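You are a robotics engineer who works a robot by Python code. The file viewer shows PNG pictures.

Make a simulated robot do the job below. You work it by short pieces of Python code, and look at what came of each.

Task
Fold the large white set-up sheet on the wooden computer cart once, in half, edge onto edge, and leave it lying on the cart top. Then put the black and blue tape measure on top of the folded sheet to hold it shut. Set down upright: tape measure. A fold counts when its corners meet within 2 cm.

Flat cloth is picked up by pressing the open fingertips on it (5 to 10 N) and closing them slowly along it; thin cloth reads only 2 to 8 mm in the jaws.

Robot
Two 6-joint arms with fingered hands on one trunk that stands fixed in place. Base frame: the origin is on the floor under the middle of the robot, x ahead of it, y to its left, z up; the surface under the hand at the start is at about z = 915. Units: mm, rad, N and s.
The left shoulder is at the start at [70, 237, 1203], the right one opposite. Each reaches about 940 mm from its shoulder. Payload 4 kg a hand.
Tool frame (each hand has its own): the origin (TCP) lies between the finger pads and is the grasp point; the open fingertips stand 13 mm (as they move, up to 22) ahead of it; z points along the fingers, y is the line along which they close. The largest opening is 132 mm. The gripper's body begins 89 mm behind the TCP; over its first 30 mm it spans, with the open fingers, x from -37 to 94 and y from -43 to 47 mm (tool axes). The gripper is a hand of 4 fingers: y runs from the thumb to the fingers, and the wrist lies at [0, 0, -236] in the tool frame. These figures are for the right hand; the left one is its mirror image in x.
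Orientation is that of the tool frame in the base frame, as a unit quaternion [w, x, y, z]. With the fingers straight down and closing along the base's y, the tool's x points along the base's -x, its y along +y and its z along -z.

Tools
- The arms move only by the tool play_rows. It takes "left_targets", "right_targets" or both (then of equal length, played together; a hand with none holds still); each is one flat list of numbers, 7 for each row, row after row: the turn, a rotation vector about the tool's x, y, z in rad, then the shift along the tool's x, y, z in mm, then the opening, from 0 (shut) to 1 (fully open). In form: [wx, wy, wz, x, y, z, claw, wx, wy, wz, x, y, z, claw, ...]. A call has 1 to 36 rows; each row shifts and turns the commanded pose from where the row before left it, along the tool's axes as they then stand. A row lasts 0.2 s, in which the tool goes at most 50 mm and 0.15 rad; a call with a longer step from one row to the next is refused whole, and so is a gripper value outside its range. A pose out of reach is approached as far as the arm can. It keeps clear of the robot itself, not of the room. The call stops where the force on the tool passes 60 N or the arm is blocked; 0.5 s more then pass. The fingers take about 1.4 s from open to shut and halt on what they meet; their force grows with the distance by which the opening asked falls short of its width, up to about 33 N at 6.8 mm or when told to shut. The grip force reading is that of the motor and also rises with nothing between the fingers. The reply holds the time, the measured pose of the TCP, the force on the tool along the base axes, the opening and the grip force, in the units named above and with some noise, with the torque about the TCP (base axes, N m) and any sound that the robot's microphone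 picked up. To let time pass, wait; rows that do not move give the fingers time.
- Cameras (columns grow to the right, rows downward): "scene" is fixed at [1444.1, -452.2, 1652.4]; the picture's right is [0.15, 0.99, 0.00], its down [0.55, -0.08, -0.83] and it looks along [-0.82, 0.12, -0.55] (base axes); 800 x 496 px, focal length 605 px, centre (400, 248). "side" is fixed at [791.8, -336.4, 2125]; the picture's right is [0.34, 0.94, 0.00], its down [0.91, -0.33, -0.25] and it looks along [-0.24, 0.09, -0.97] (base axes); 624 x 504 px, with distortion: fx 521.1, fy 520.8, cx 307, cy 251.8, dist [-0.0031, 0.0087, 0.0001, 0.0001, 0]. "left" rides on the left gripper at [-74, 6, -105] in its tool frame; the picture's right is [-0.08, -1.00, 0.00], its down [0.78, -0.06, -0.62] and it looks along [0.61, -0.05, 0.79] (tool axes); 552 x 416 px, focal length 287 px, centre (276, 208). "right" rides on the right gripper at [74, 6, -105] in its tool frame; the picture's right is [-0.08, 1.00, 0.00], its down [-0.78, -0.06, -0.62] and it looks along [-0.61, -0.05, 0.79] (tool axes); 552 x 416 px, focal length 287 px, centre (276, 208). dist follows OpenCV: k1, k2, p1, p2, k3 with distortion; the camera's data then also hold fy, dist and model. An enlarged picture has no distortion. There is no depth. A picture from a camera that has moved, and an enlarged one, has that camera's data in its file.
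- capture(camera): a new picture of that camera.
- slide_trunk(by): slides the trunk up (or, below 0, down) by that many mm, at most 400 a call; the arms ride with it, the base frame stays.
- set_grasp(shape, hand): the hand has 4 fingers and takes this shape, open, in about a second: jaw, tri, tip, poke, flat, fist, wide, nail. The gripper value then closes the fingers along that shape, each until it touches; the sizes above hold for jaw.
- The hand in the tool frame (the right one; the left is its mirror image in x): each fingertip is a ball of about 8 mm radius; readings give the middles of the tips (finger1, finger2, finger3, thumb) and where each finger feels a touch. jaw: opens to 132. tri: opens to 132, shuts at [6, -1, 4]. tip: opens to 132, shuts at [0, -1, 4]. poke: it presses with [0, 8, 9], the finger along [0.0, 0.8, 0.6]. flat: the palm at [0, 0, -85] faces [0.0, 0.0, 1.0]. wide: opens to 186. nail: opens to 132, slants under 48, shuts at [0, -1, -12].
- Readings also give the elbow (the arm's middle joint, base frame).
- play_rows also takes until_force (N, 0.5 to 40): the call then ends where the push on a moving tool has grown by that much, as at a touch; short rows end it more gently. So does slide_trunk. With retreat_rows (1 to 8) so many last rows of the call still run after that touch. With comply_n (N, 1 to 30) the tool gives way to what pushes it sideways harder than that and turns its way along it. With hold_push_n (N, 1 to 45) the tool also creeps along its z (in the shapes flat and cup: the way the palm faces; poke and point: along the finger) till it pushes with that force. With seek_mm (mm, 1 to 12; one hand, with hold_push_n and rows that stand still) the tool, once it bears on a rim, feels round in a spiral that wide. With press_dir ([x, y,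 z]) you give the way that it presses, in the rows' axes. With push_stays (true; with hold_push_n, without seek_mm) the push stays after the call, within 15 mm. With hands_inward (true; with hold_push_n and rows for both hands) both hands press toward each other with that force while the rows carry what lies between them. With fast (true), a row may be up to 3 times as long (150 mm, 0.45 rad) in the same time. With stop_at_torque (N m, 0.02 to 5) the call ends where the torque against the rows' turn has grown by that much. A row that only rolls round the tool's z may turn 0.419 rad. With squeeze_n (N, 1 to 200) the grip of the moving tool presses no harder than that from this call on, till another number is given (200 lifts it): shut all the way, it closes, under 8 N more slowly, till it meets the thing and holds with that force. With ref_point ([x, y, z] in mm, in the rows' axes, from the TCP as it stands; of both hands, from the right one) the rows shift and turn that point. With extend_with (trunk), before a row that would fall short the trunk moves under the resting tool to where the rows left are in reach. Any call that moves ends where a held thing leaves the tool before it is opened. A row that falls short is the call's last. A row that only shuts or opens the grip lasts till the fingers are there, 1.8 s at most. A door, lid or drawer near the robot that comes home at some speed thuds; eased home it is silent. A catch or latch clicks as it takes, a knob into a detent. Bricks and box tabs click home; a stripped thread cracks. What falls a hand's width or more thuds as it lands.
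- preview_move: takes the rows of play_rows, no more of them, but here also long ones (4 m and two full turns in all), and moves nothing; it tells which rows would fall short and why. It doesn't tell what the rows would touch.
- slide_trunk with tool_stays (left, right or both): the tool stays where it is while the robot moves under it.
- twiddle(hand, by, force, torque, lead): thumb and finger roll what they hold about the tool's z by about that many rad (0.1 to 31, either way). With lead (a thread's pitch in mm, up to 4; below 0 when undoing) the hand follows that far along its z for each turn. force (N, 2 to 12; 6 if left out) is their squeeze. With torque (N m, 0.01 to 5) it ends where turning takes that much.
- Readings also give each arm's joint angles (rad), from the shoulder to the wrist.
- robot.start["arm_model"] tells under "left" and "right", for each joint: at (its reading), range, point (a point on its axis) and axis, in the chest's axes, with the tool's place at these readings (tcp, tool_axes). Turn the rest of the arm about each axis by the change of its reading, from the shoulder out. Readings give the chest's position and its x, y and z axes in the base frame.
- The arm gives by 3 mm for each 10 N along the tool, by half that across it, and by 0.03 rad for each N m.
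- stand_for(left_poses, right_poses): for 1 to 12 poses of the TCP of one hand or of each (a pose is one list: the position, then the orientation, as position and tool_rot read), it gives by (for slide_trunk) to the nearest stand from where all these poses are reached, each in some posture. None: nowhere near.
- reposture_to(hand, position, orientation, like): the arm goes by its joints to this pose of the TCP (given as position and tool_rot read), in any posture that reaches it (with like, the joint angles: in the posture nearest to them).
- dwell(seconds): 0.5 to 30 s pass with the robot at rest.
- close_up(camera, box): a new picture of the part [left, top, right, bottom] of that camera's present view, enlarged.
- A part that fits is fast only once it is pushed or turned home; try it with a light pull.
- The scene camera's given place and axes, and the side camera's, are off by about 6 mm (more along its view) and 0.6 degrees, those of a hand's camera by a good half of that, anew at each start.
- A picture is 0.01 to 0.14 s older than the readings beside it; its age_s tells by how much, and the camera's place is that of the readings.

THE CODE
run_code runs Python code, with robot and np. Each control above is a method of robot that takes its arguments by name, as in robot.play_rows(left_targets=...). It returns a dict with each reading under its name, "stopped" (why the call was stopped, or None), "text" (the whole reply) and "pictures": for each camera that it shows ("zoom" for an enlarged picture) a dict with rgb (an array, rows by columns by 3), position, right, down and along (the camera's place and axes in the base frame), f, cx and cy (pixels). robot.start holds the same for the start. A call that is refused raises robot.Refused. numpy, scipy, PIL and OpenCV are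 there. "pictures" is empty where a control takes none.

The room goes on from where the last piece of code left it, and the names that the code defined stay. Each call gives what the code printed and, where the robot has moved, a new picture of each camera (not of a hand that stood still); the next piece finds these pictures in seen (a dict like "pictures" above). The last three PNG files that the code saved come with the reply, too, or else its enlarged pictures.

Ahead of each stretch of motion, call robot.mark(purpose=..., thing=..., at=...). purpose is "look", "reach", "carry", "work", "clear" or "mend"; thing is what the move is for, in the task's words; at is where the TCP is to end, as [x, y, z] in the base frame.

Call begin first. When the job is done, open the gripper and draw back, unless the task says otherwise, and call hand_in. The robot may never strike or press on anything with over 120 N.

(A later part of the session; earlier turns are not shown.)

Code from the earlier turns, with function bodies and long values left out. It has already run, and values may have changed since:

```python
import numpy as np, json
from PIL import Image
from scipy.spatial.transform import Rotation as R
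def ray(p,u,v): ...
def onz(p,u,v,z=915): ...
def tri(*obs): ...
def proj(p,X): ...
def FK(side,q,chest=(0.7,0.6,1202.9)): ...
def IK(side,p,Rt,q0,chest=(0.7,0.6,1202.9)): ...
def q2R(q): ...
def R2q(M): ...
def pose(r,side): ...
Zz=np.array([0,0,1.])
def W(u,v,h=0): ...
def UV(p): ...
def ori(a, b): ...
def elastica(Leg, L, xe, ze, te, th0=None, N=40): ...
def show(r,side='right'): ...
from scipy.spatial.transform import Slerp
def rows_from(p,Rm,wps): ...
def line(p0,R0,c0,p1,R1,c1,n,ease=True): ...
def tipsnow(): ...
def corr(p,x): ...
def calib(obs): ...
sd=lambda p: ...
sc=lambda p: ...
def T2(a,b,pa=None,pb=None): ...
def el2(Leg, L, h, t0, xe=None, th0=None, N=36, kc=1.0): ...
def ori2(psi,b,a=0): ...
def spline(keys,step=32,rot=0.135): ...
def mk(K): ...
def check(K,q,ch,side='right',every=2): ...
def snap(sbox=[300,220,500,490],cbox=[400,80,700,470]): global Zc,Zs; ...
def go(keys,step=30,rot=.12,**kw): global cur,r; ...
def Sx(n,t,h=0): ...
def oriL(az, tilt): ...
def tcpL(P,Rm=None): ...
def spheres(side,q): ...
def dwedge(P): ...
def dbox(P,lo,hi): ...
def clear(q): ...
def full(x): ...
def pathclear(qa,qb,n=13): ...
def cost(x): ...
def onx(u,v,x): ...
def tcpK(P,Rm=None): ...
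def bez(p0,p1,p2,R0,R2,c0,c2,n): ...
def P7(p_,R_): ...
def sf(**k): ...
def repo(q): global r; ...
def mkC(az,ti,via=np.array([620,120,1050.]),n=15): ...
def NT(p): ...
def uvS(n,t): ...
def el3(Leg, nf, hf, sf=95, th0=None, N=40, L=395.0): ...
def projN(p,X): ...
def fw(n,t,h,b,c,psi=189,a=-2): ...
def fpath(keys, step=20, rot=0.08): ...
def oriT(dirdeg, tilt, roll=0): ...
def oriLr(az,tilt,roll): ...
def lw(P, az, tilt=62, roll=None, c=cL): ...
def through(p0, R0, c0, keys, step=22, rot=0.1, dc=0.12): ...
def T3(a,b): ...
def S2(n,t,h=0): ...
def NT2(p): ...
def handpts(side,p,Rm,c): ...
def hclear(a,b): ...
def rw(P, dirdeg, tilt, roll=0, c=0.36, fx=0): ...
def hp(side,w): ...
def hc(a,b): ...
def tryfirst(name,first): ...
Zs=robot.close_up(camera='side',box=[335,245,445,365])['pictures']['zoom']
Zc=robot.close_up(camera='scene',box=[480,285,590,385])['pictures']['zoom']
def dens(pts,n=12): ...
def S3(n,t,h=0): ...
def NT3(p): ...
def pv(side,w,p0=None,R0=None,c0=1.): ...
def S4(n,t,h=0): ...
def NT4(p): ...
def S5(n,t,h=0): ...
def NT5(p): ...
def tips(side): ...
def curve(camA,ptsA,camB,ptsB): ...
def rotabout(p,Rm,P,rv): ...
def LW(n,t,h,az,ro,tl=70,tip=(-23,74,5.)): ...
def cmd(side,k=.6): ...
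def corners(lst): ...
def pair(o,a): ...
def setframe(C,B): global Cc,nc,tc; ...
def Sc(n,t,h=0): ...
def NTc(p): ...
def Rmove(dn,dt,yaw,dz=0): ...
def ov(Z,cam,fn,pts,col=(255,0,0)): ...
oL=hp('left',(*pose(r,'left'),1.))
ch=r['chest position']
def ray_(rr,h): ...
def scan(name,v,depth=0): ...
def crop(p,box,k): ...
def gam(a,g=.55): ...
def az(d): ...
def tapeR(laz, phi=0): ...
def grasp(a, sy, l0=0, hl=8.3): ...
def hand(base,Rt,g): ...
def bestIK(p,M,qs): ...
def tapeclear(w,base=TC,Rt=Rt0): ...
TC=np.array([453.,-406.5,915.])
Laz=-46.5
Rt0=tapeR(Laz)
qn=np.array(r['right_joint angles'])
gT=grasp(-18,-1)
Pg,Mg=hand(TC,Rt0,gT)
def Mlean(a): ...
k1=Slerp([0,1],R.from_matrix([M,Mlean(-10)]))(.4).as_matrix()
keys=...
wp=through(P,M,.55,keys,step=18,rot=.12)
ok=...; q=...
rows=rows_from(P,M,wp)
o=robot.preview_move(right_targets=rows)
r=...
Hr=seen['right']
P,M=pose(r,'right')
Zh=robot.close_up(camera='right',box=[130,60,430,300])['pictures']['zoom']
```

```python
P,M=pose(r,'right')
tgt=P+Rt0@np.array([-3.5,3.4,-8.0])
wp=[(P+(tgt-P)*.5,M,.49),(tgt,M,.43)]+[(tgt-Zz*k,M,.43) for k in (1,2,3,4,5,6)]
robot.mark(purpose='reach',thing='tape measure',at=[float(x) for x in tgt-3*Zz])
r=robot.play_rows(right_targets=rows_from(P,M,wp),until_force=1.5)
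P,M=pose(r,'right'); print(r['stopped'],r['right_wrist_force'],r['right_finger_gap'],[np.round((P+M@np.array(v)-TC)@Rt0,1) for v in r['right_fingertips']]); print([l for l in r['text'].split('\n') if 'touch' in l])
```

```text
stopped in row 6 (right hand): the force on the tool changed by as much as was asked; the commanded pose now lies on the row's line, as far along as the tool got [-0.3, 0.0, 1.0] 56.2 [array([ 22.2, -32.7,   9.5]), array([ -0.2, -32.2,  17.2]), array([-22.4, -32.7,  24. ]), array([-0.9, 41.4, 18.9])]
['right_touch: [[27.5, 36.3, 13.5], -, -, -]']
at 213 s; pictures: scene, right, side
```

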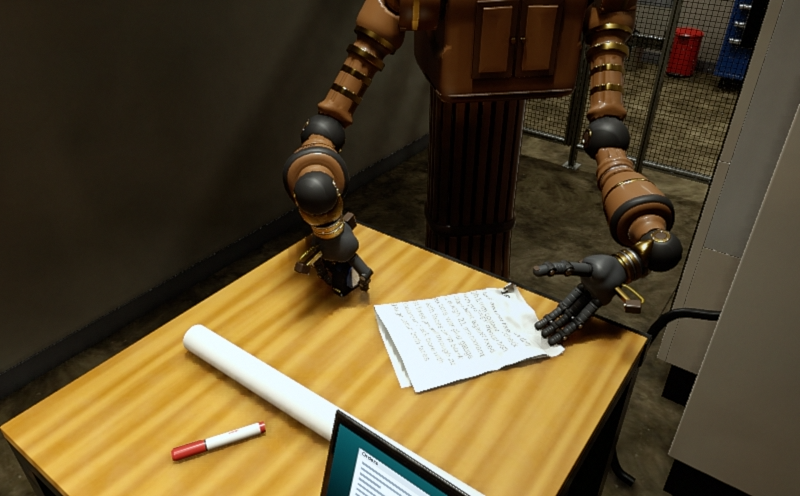

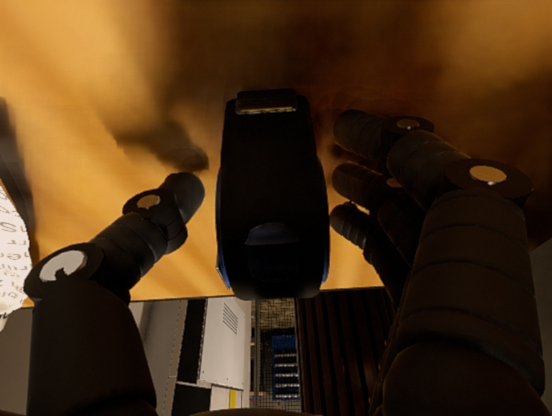

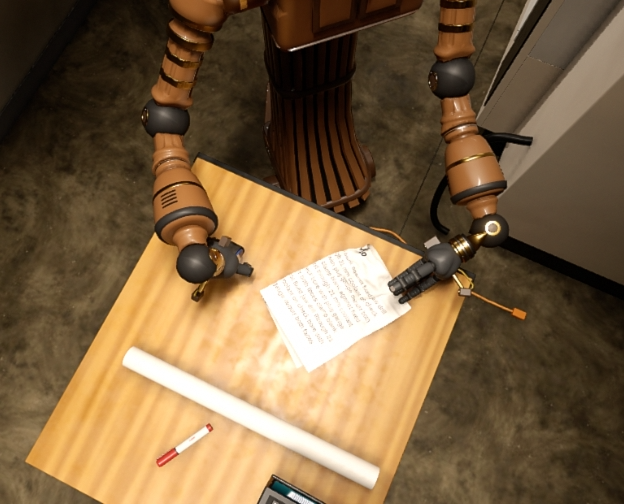

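```python
P,M=pose(r,'right'); P1=P+Rt0@np.array([0,-2.3,0.1])
wp=[(P1,M,.37),(P1,M,0.),(P1,M,0.),(P1,M,0.)]
r=robot.play_rows(right_targets=rows_from(P,M,wp),squeeze_n=16)
P,M=pose(r,'right'); print(r['stopped'],r['right_wrist_force'],r['right_finger_gap'],r['right_grip_force'],[np.round((P+M@np.array(v)-TC)@Rt0,1) for v in r['right_fingertips']]); print([l for l in r['text'].split('\n') if 'touch' in l]); print(r['right_fingertips'])
snap([200,230,270,290],[300,235,385,305])
Image.fromarray(gam(Zs['rgb'])).save('z2.png'); Image.fromarray(gam(Zc['rgb'])).save('z0.png')
```

```text
None [-0.7, -1.0, 2.2] 32.0 16.3 [array([ 21.6, -25.4,  11. ]), array([  0. , -25.2,  17.2]), array([-22.2, -24.8,  24.2]), array([ 1. , 20.2, 20.3])]
['right_touch: [[23.1, 18.4, 5.2], [-0.3, 18.5, 4.7], [-22.7, 16.1, 5.0], [-0.1, -14.0, 1.6]]']
[[22.7, 24.1, 4.6], [0.3, 23.8, 5.2], [-23.0, 23.3, 5.2], [0.6, -21.6, 1.8]]
at 214 s; pictures: scene, right, side, z2.png, z0.png
```

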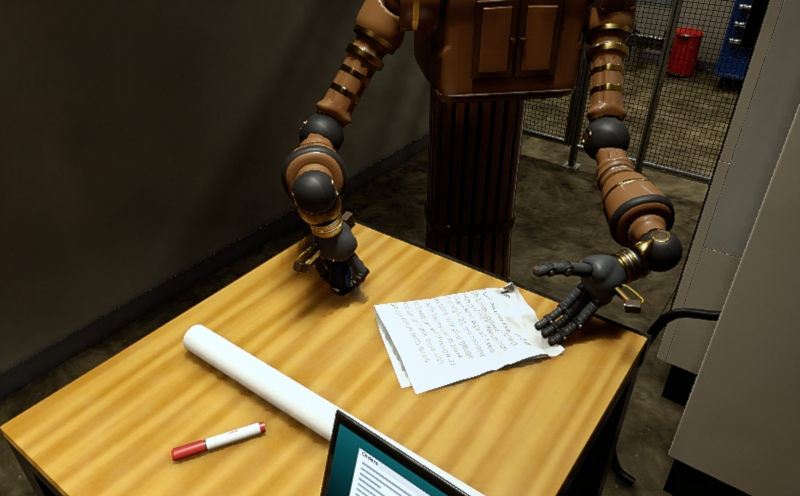

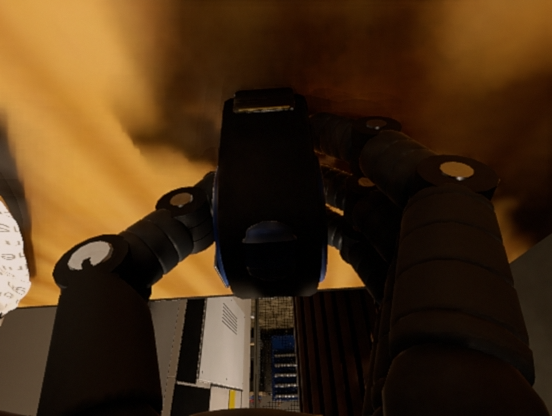

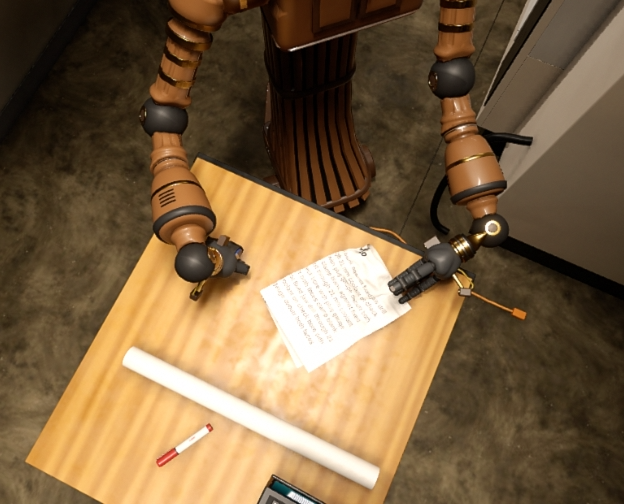

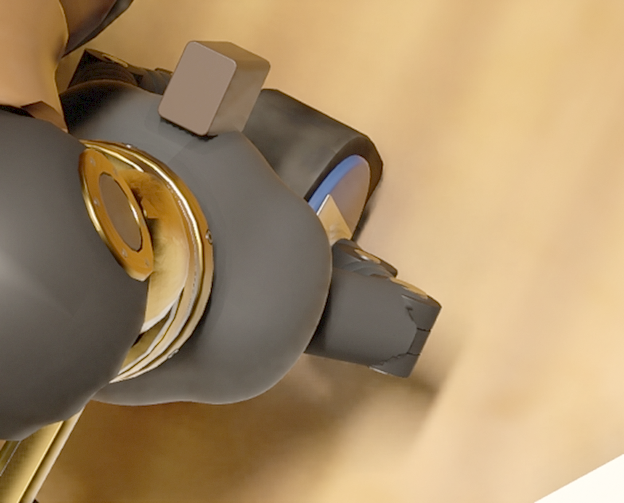

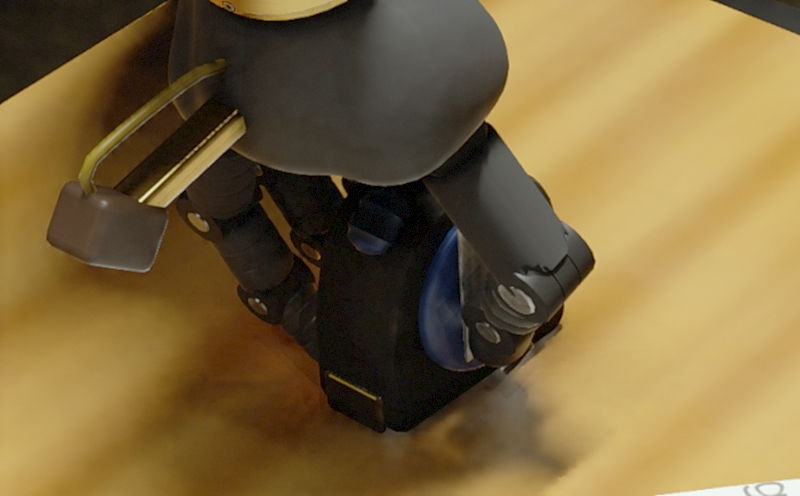

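```python
P,M=pose(r,'right')
TCg=TC+Rt0@np.array([0,-2.5,1.0])
gT=(Rt0.T@(P-TCg),Rt0.T@M); ft=Rt0.T@(P+M@np.array([22.8,23.9,4.9])-TCg); print(np.round(gT[0],1),np.round(ft,1))
def tw(n,t,h,laz,phi,c=0.):
    Rt=tapeR(laz,phi); p,Mh=hand(Sc(n,t,h)-Rt@ft,Rt,gT); return p,Mh,c
def tbase(w): Rt=w[1]@gT[1].T; return w[0]-Rt@gT[0],Rt
n0,t0,h0=NTc(P+M@np.array([22.8,23.9,4.9])); print(n0,t0,h0)
keys=[tw(n0+6,t0-4,h0+32,Laz-2,-4),tw(n0+70,t0-35,68,Laz-16,-11),tw(-110,222,66,-88,-18),tw(-62,198,48,-95,-20),tw(-58,196,28,-95,-20)]
wp=through(P,M,0.,keys,step=28,rot=.12)
q=np.array(r['right_joint angles']); ok=True
for w in wp:
    q,e=IK('right',w[0],w[1],q,ch); b,Rt=tbase(w)
    print(np.round(NTc(b)),round(e,1),np.round(q[[1,3,4,5]],2),pair(oL,hp('right',w))[0]); ok&=(e<.5)
for w in (tw(-70,204,9,-95,-20),tw(-70,204,10,-95,0)): print(IK('right',w[0],w[1],q,ch),pair(oL,hp('right',w))[0])
rows=rows_from(P,M,wp); o=robot.preview_move(right_targets=rows); print(o['text'][:160])
if ok and 'every row is in reach' in o['text']:
    robot.mark(purpose='carry',thing='tape measure',at=[float(x) for x in tw(-70,204,10,-95,0)[0]])
    r=robot.play_rows(right_targets=rows); print(r['stopped'],'short' in r['text']); show(r,'right'); print(tips('right'))
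    snap([270,240,400,380],[385,255,565,410])
```

```text
[ 1.2  1.1 21.2] [ 21.6 -22.7   9.7]
-322.7029254369981 336.35811110252354 10.6841070549483
[-314.  305.   14.] 0.0 [ 0.62  1.57 -2.27  1.97] 310
[-306.  301.   37.] 0.0 [ 0.67  1.62 -2.17  1.95] 302
[-285.  293.   51.] 0.0 [ 0.66  1.63 -2.13  1.91] 286
[-255.  282.   61.] 0.0 [ 0.62  1.62 -2.15  1.89] 264
[-227.  271.   63.] 0.0 [ 0.57  1.6  -2.19  1.85] 244
[-202.  259.   63.] 0.0 [ 0.51  1.58 -2.25  1.83] 226
[-176.  248.   63.] 0.0 [ 0.45  1.56 -2.32  1.8 ] 207
[-150.  235.   63.] 0.0 [ 0.39  1.54 -2.39  1.77] 190
[-124.  223.   64.] 0.0 [ 0.33  1.51 -2.47  1.73] 169
[-99. 212.  64.] 0.0 [ 0.27  1.48 -2.54  1.69] 147
[-73. 201.  63.] 0.0 [ 0.22  1.43 -2.62  1.64] 129
[-44. 189.  55.] 0.0 [ 0.16  1.35 -2.7   1.57] 107
[-30. 183.  40.] 0.0 [ 0.12  1.29 -2.74  1.5 ] 91
[-28. 182.  27.] 0.0 [ 0.12  1.26 -2.75  1.46] 87
(array([ 0.52,  0.14,  0.  ,  1.26, -2.72,  1.43, -0.01]), np.float64(1.2818916602022868e-12)) 97
(array([ 0.84,  0.12,  0.  ,  0.73, -2.75,  1.58, -0.01]), np.float64(2.022819246166627e-13)) 104
every row is in reach
right fingertips at the last pose, as now bent (base frame): [[683.0, -250.0, 942.0], [683.0, -228.0, 948.0], [683.0, -206.0, 955.0], [724
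None False
t 217.3 stopped None uvh [302.1   99.76  45.3 ] z [ 0.35  0.28 -0.9 ] F [-0.2, -0.3, -2.4] T [-0.03, -0.03, 0.03] gap 31.5 grip 16.0
  q [0.56, 0.119, 0.0, 1.246, -2.742, 1.459, 0.009] tips [[22.7, 24.1, 4.6], [0.3, 23.8, 5.2], [-23.0, 23.3, 5.2], [0.6, -21.6, 1.8]] chest [-3.5, -0.2, 1406.1]
[array([-55.9, 194.9,  26.5]), array([-51.7, 173.7,  32.5]), array([-47.4, 151.9,  39.4]), array([-12. , 186.5,  50.8])]
at 217 s; pictures: scene, right, side, z2.png, z0.png
```

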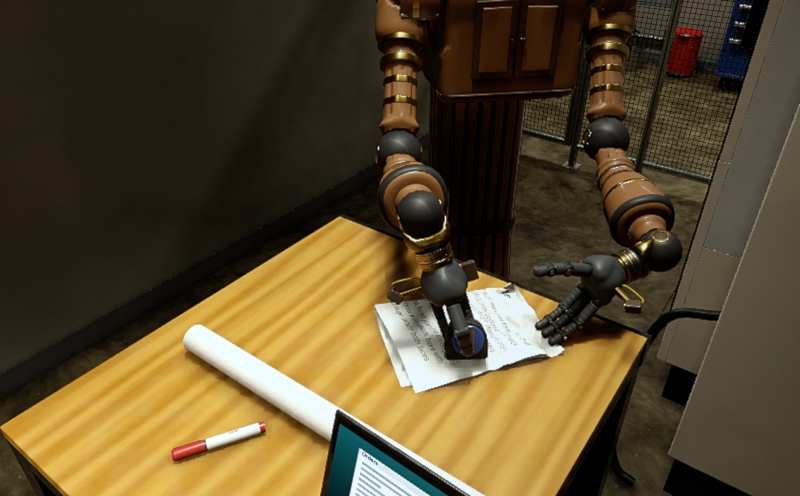

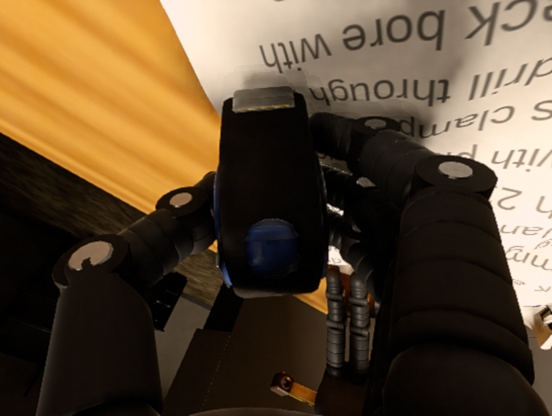

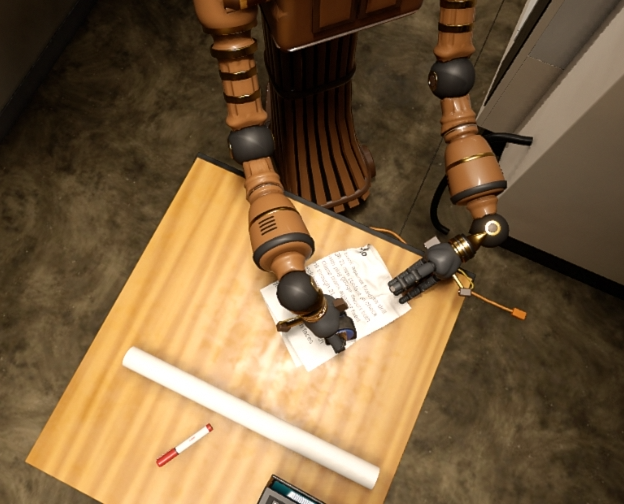

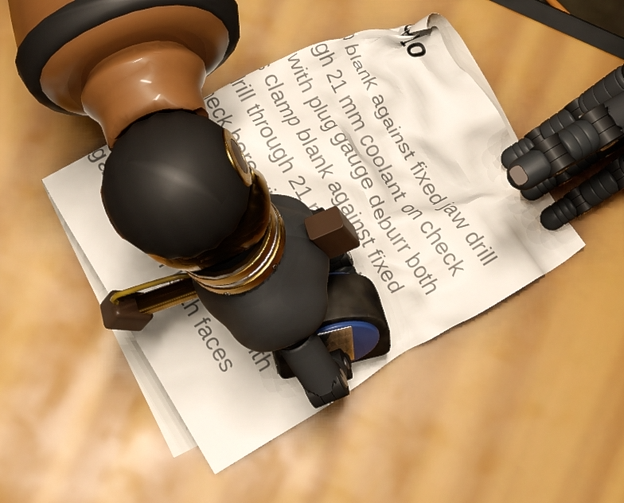

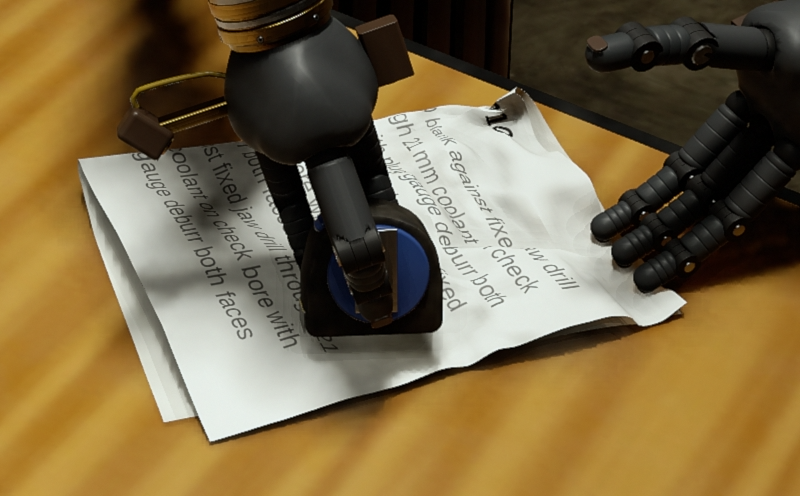

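```python
P,M=pose(r,'right')
wp=[(P-Zz*k,M,0.) for k in (5,9,12,13.5,15,16,17,18,19,20)]
r=robot.play_rows(right_targets=rows_from(P,M,wp),until_force=2.5)
def rep():
    print(r['stopped'] and r['stopped'][:60],'F',r['right_wrist_force'],'T',r['right_wrist_torque'],'L',r['left_wrist_force'],tips('right')[0],[l for l in r['text'].split('\n') if 'right_touch' in l or 'pressing' in l])
rep(); snap([270,240,400,380],[385,255,565,410])
```

```text
stopped in row 10 (right hand): the force on the tool change F [-0.2, 0.0, -1.3] T [-0.02, -0.03, -0.02] L [-1.6, 1.4, 24.3] [-55.5 198.8   9.9] ['left_still pressing with: 24', 'right_touch: [[23.9, 18.3, 5.9], [-0.2, 16.5, 4.9], [-23.3, 17.4, 5.6], [0.0, -14.4, 1.8]]']
at 220 s; pictures: scene, right, side, z2.png, z0.png
```

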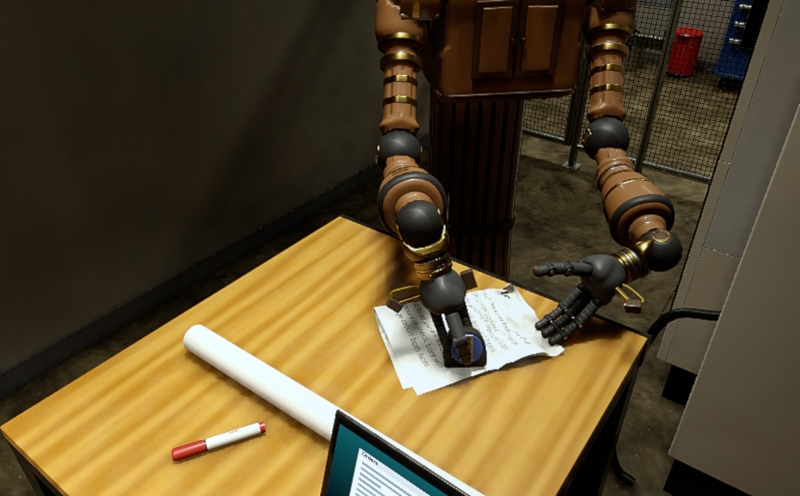

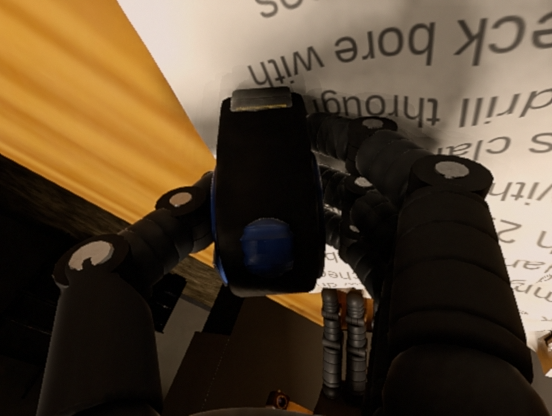

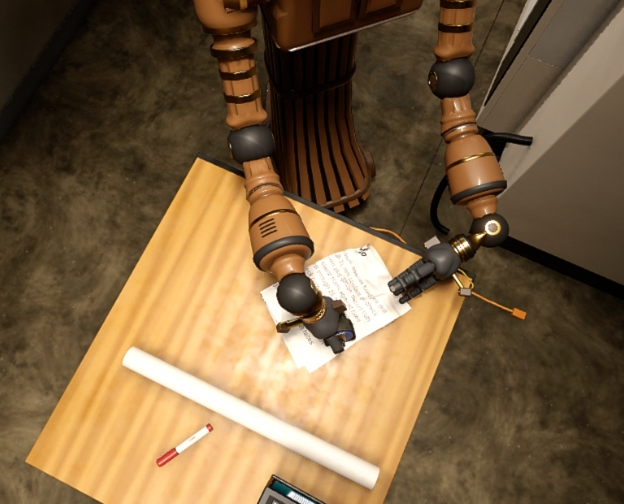

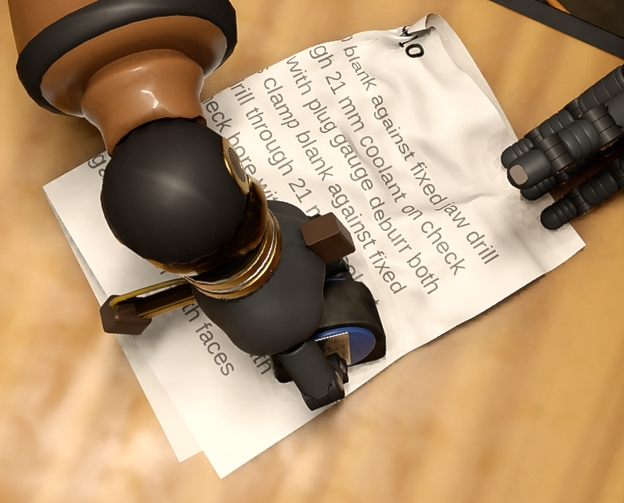

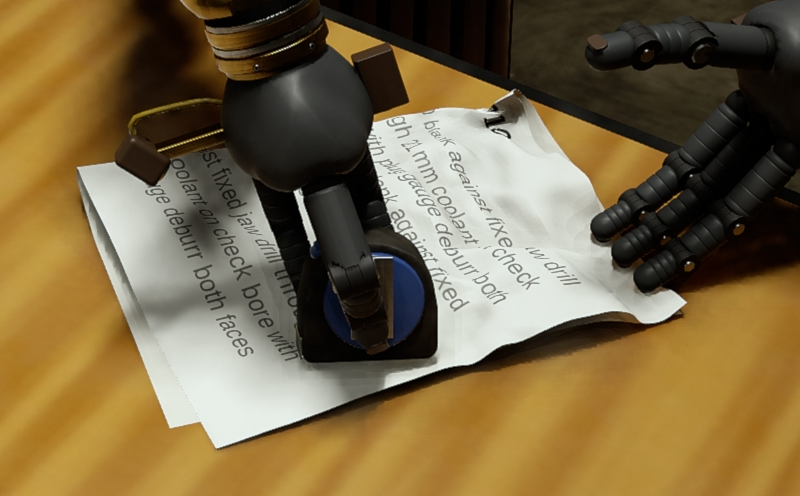

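```python
o=corners([('A',(222,478),(217,448)),('B',(180,462),(170,428))]); print(NTc(o['A'])-NTc(o['B']))
P,M=pose(r,'right')
dv=-8*nc+10*tc
wp=[(P+dv*s,M,0.) for s in (0,0,.12,.35,.6,.85,1)]
robot.mark(purpose='work',thing='set-up sheet',at=[float(x) for x in P+dv])
r=robot.play_rows(right_targets=rows_from(P,M,wp),hold_push_n=2,press_dir=list(M.T@-Zz),push_stays=True)
rep(); snap([270,240,400,380],[385,255,565,410])
```

```text
A [  7.2 283.4   1.2] 0.3
B [-14.9 300.9  -0.2] 0.1
[ 22.12 -17.5    1.32]
None F [0.1, 1.1, -1.0] T [0.01, 0.0, -0.01] L [-0.3, 1.3, 22.8] [-62.  208.2   8.4] ['left_still pressing with: 24', 'right_still pressing with: 2', 'right_touch: [[23.4, 17.4, 6.5], [-0.5, 16.3, 4.9], [-23.3, 15.8, 4.5], [-0.5, -16.6, 3.1]]']
at 222 s; pictures: scene, right, side, z2.png, z0.png
```

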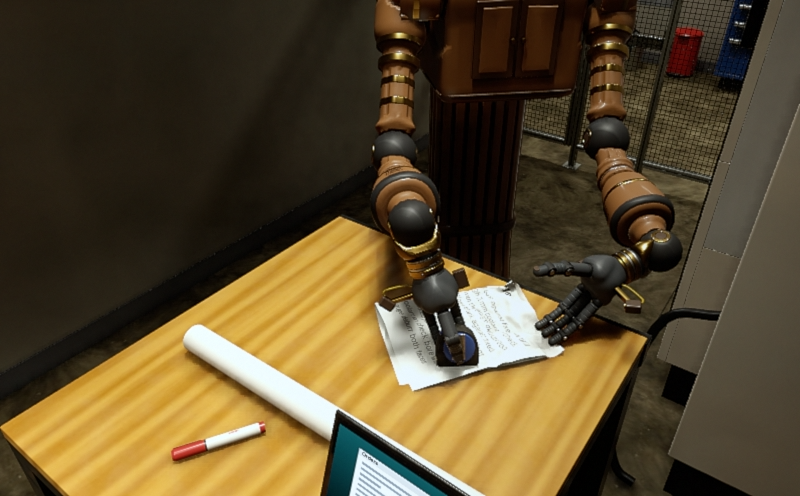

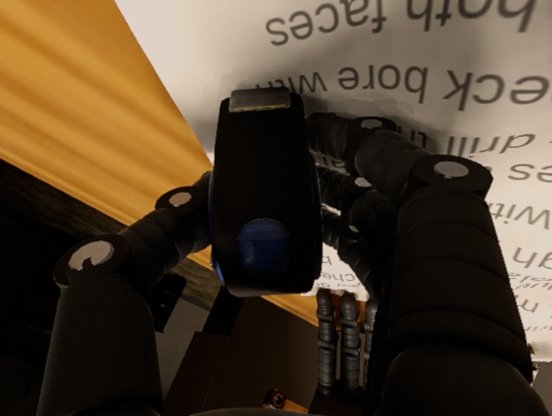

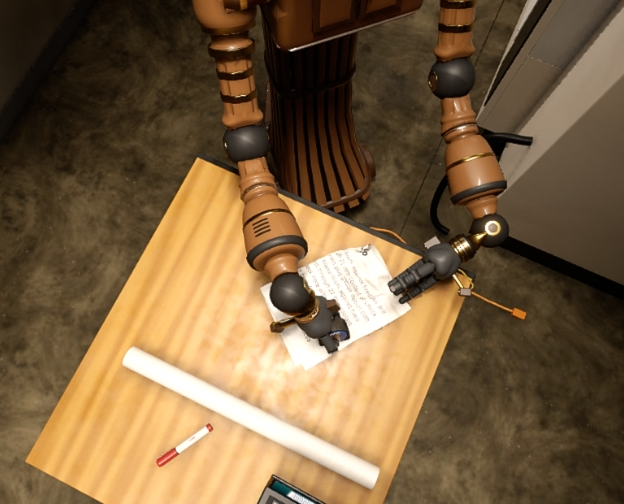

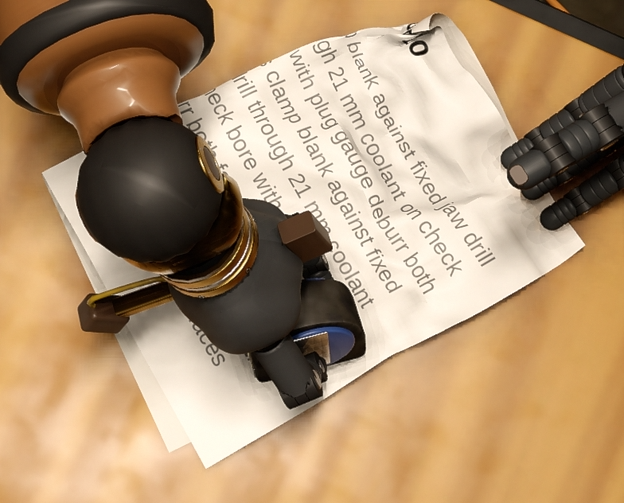

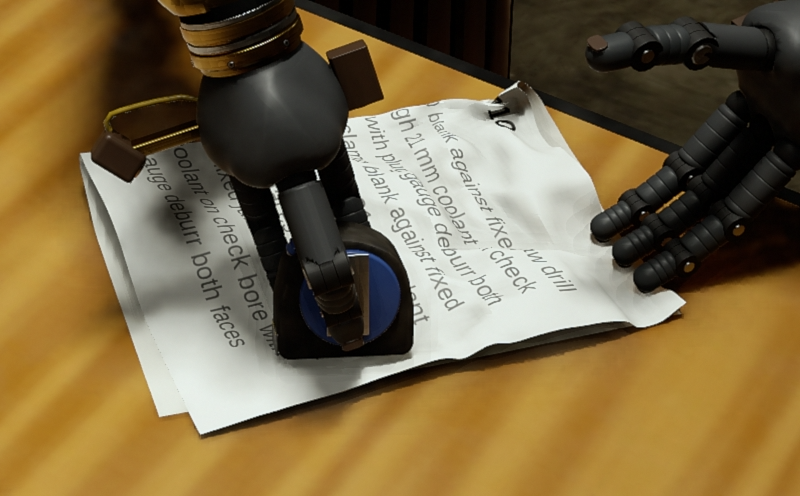

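```python
o=corners([('A',(206,468),(201,436)),('B',(169,452),(159,416)),('D',(585,244),(687,302)),('E',(42,174),(80,154))]); print(NTc(o['A'])-NTc(o['B']))
```

```text
A [ -3.1 288.5   1.3] 0.1
B [-23.8 303.7   0.8] 0.1
D [2.1 5.8 9.5] 0.2
E [-215.8  284.4   24.2] 0.0
[ 20.64 -15.17   0.5 ]
at 222 s; pictures: none, as the robot has not moved
```

```python
P,M=pose(r,'right'); P=P-Zz*.5
dv=13*(-.17*nc+.985*tc)
wp=[(P+dv*s,M,0.) for s in (0,0,0,.12,.35,.6,.85,1)]
robot.mark(purpose='work',thing='set-up sheet',at=[float(x) for x in P+dv])
r=robot.play_rows(right_targets=rows_from(P,M,wp),hold_push_n=5.5,press_dir=list(M.T@-Zz),push_stays=True)
rep(); snap([270,240,400,380],[385,255,565,410])
```

```text
None F [0.0, 2.1, 3.2] T [-0.04, 0.03, 0.03] L [-0.4, 0.7, 23.3] [-64.9 219.6   8.3] ['left_still pressing with: 24', 'right_still pressing with: 5.5', 'right_touch: [[23.7, 17.3, 5.9], [0.0, 15.6, 4.5], [-23.2, 16.2, 4.8], [-0.3, -15.4, 3.5]]']
at 224 s; pictures: scene, right, side, z2.png, z0.png
```

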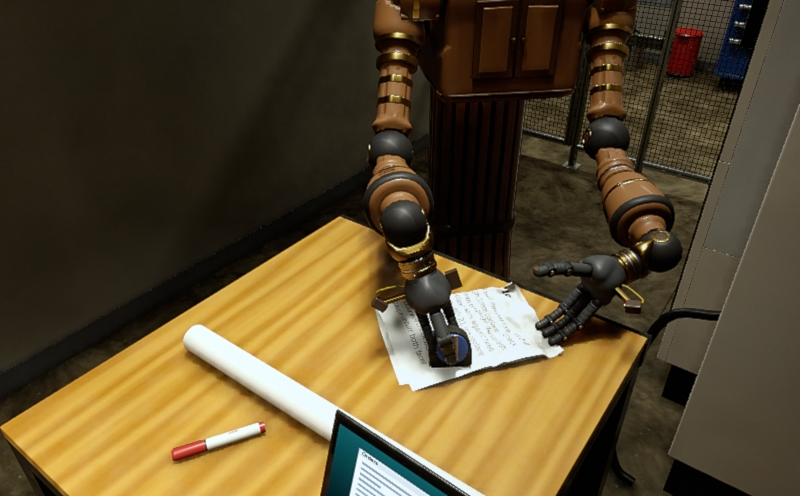

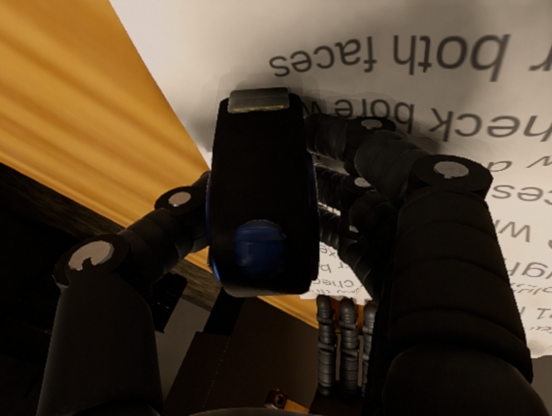

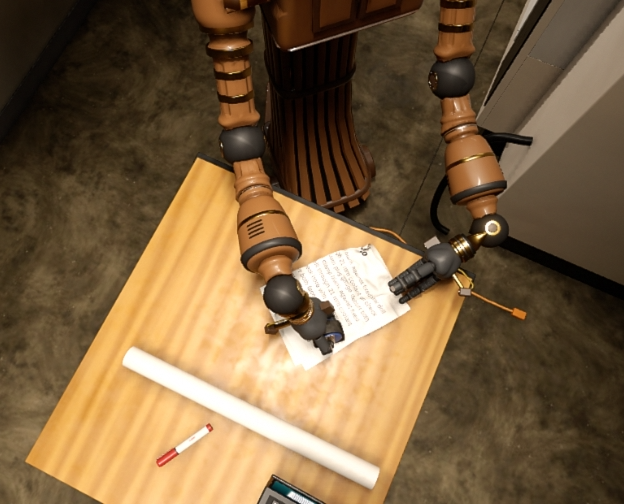

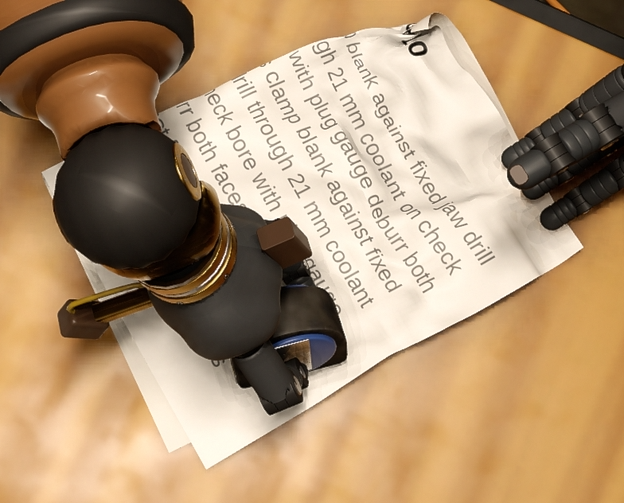

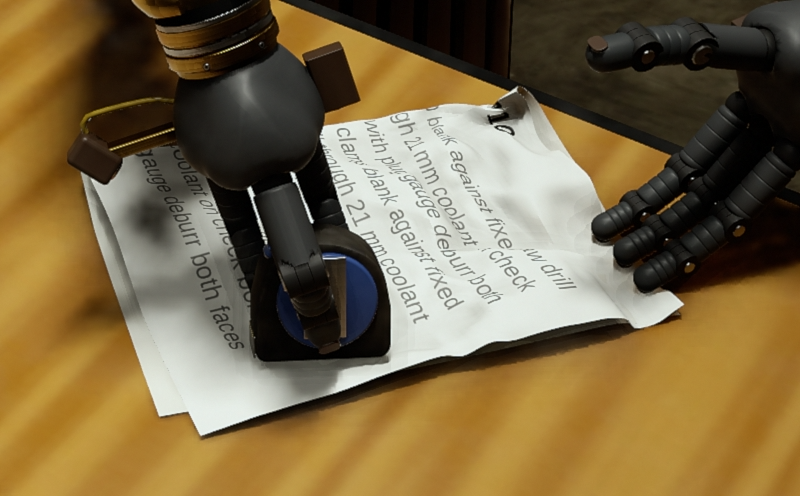

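```python
def tb(n,t,h,laz,phi,c=0.):
    p,Mh=hand(Sc(n,t,h),tapeR(laz,phi),gT); return p,Mh,c
P,M=cmd('right'); b,Rt=tbase((P,M)); n0,t0,h0=NTc(b); print(np.round([n0,t0,h0],1))
keys=[tb(n0-2,t0,h0+22,-95,-19),tb(-110,222,48,-90,-14),tb(-180,238,48,-85,-9),tb(-190,240,38,-84,-8)]
wp=through(P,M,0.,keys,step=26,rot=.12)
q=np.array(r['right_joint angles']); ok=True
for w in wp+[tb(-195,240,2,-84,0)]:
    q,e=IK('right',w[0],w[1],q,ch); b,Rt=tbase(w)
    print(np.round(NTc(b)),round(e,1),np.round(q[[1,3,4,5]],2)); ok&=(e<.5)
rows=rows_from(P,M,wp); o=robot.preview_move(right_targets=rows); print(o['text'][:60])
if ok and 'every row is in reach' in o['text']:
    robot.mark(purpose='carry',thing='tape measure',at=[float(x) for x in tb(-195,240,2,-84,0)[0]])
    r=robot.play_rows(right_targets=rows); rep()
    snap([270,240,400,380],[385,255,565,410])
```

```text
[-36.7 205.8   5.1]
[-37. 206.  18.] 0.0 [ 0.17  1.23 -2.69  1.45]
[-45. 207.  34.] 0.0 [ 0.18  1.27 -2.68  1.52]
[-72. 213.  43.] 0.0 [ 0.22  1.35 -2.63  1.61]
[-103.  220.   48.] 0.0 [ 0.28  1.44 -2.57  1.68]
[-131.  227.   48.] 0.0 [ 0.32  1.5  -2.51  1.73]
[-159.  233.   48.] 0.0 [ 0.37  1.55 -2.45  1.77]
[-182.  238.   47.] 0.0 [ 0.41  1.58 -2.4   1.81]
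[-190.  240.   38.] 0.0 [ 0.42  1.58 -2.39  1.8 ]
[-195.  240.    2.] 0.0 [ 0.35  1.4  -2.49  1.86]
every row is in reach
right fingertips at the last pose, as 
None F [0.1, -0.6, -2.3] T [0.02, 0.06, 0.02] L [-1.2, 1.5, 25.4] [-215.2  259.8   47.2] ['left_still pressing with: 24', 'right_touch: [[23.1, 15.9, 4.7], [0.0, 16.5, 5.3], [-22.6, 16.0, 4.6], [0.4, -16.0, 2.9]]']
at 226 s; pictures: scene, right, side, z2.png, z0.png
```

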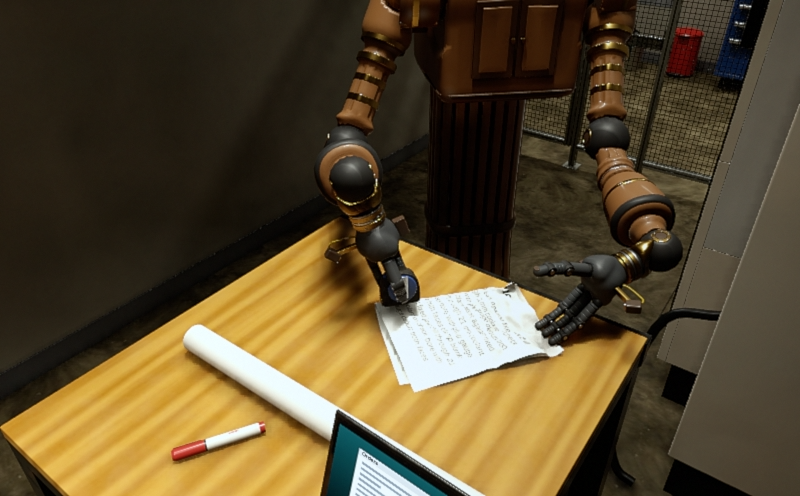

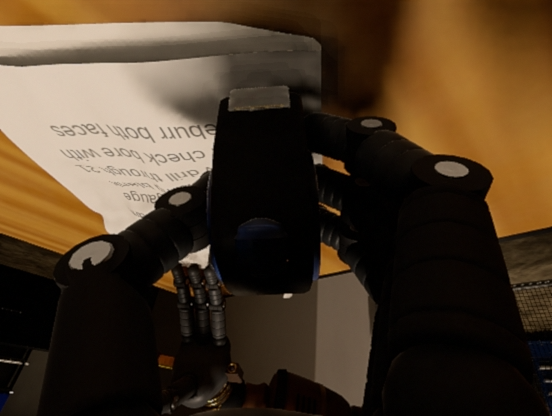

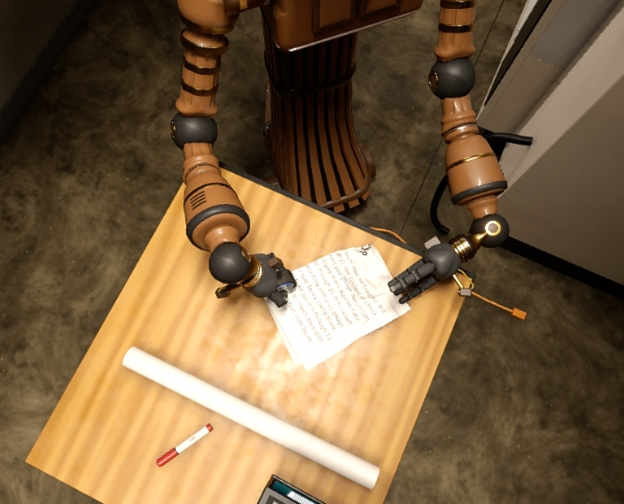

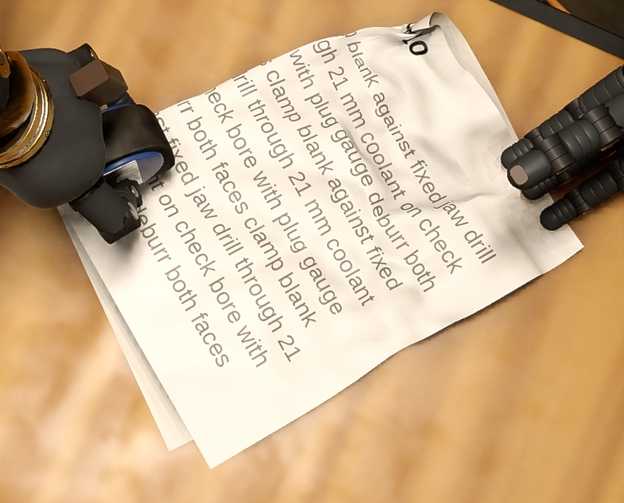

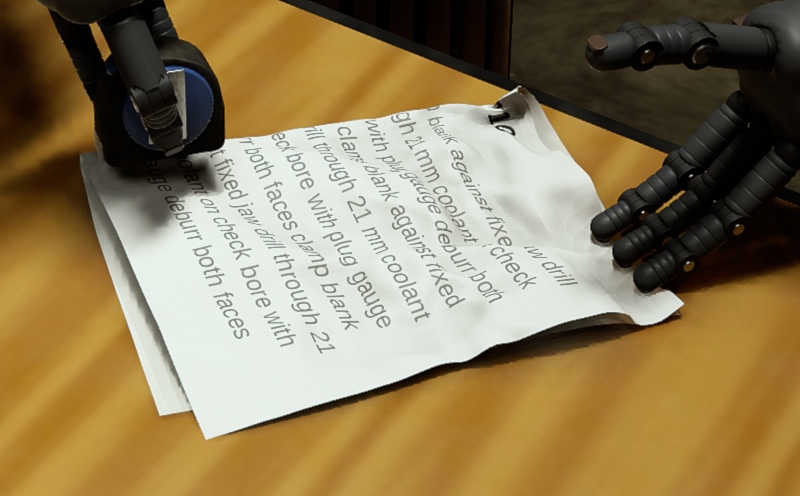

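```python
o=corners([('A',(211,469),(206,440)),('B',(169,450),(160,415)),('D',(583,248),(683,304))]); print(NTc(o['A'])-NTc(o['B']))
Zh=robot.close_up(camera='right',box=[150,0,400,150])['pictures']['zoom']; Image.fromarray(gam(Zh['rgb'],.7)).save('z1.png')
Hr=dict(seen['right']); Hr['cx']-=6; Hr['cy']-=5
x,e=tri((Hr,321,39),(sc(Zc),80,153)); print('E',NTc(x),e)
for px,h in (((321,39),23),((322,100),19),((326,200),12)): print(np.round(NTc(onz(Hr,*px,915+h)),1))
P,M=pose(r,'right'); print(NTc(tbase((P,M))[0]), np.round(NTc(onz(Hr,259,107,915+38+11.5)),1))
```

```text
A [ -1.1 286.3  -0.3] 0.1
B [-24.8 302.9   0.3] 0.0
D [ 3.4  8.9 10.2] 0.5
[ 23.71 -16.61  -0.61]
E [-214.98  285.94   24.78] [1.6 1.6]
[-214.8  286.8   23. ]
[-214.7  256.7   19. ]
[-216.2  163.7   12. ]
[-191.03  240.97   40.65] [-192.3  277.9   49.5]
at 226 s; pictures: z1.png
```

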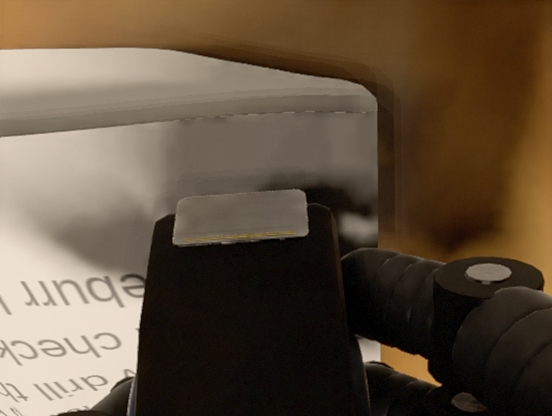

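```python
P,M=pose(r,'right')
keys=[tb(-191,241,30,-83.5,-8),tb(-191.5,241,22,-83,-8),tb(-193,241,16,-82.5,-7),tb(-195.5,241,12,-82,-6),tb(-197.5,241,8.5,-82,-5),tb(-198.5,241,6,-82,-3.5),tb(-199,241,4.2,-82,-2),tb(-199,241,2.8,-82,-.7),tb(-199,241,1.6,-82,0),tb(-199,241,.6,-82,0),tb(-199,241,-.4,-82,0),tb(-199,241,-1.4,-82,0)]
robot.mark(purpose='carry',thing='tape measure',at=[float(x) for x in keys[-3][0]])
r=robot.play_rows(right_targets=rows_from(P,M,keys),until_force=5)
rep(); b,Rt=tbase(pose(r,'right')); print(NTc(b),Rt[:,2]); snap([270,240,400,380],[385,255,565,410])
```

```text
stopped in row 10 (right hand): the force on the tool change F [0.5, 1.5, -0.3] T [-0.02, 0.0, 0.01] L [-0.8, 2.2, 24.9] [-220.3  260.    11.5] ['left_still pressing with: 24', 'right_touch: [[22.8, 16.0, 5.0], [-0.5, 15.9, 5.2], [-23.3, 16.3, 5.2], [-0.5, -15.8, 2.6]]']
[-197.75  240.21    2.18] [-0.01  0.    1.  ]
at 229 s; pictures: scene, right, side, z2.png, z0.png
```

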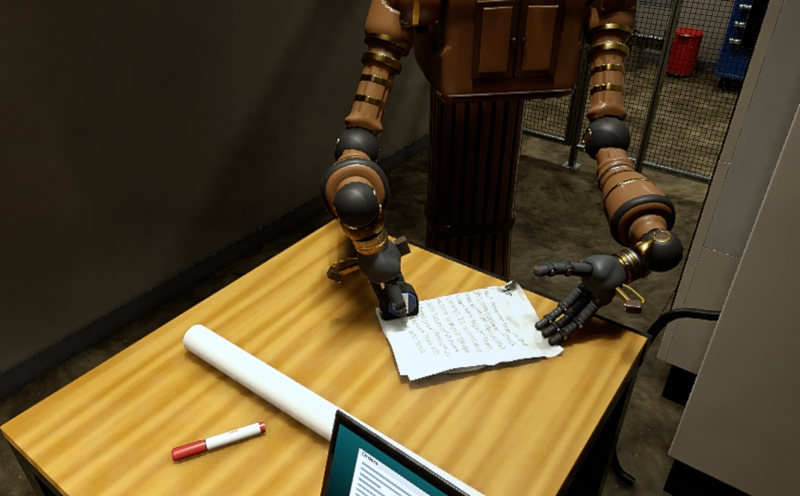

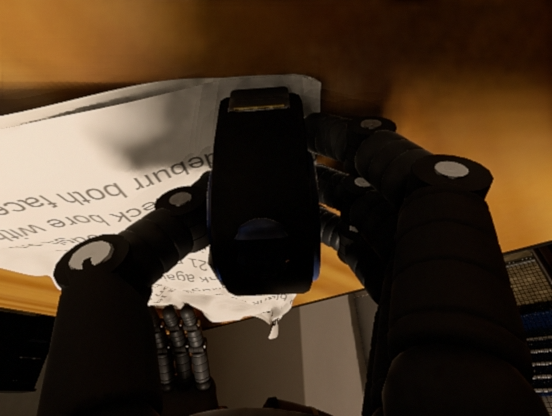

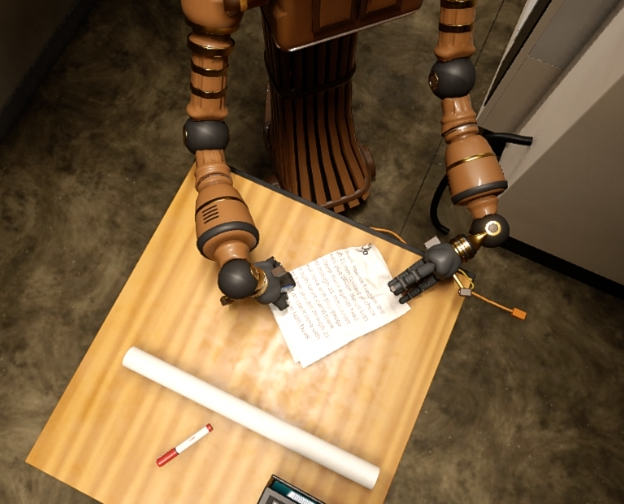

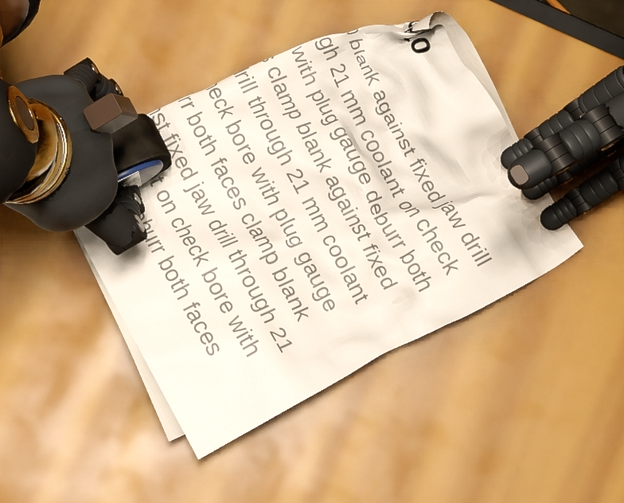

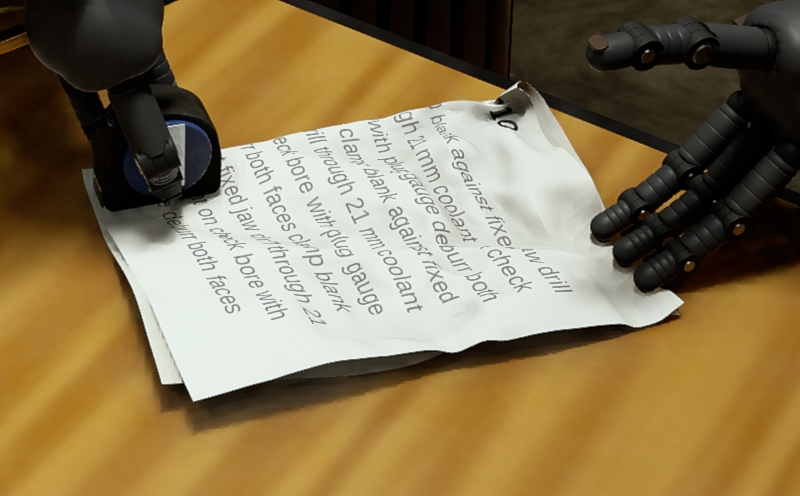

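```python
o=corners([('A',(198,460),(193,402)),('B',(170,442),(162,385)),('D',(583,248),(683,304))]); d=NTc(o['A'])-NTc(o['B']); print(d,np.linalg.norm(d))
snap([290,340,335,378],[390,355,445,398])
Zh=robot.close_up(camera='right',box=[0,20,400,320])['pictures']['zoom']; Image.fromarray(gam(Zh['rgb'],.7)).save('z1.png')
```

```text
A [ -9.3 290.7  20.3] 0.0
B [-28.  300.3  17.9] 0.3
D [ 3.4  8.9 10.2] 0.5
[18.67 -9.63  2.44] 21.14546477314395
at 229 s; pictures: z2.png, z0.png, z1.png
```

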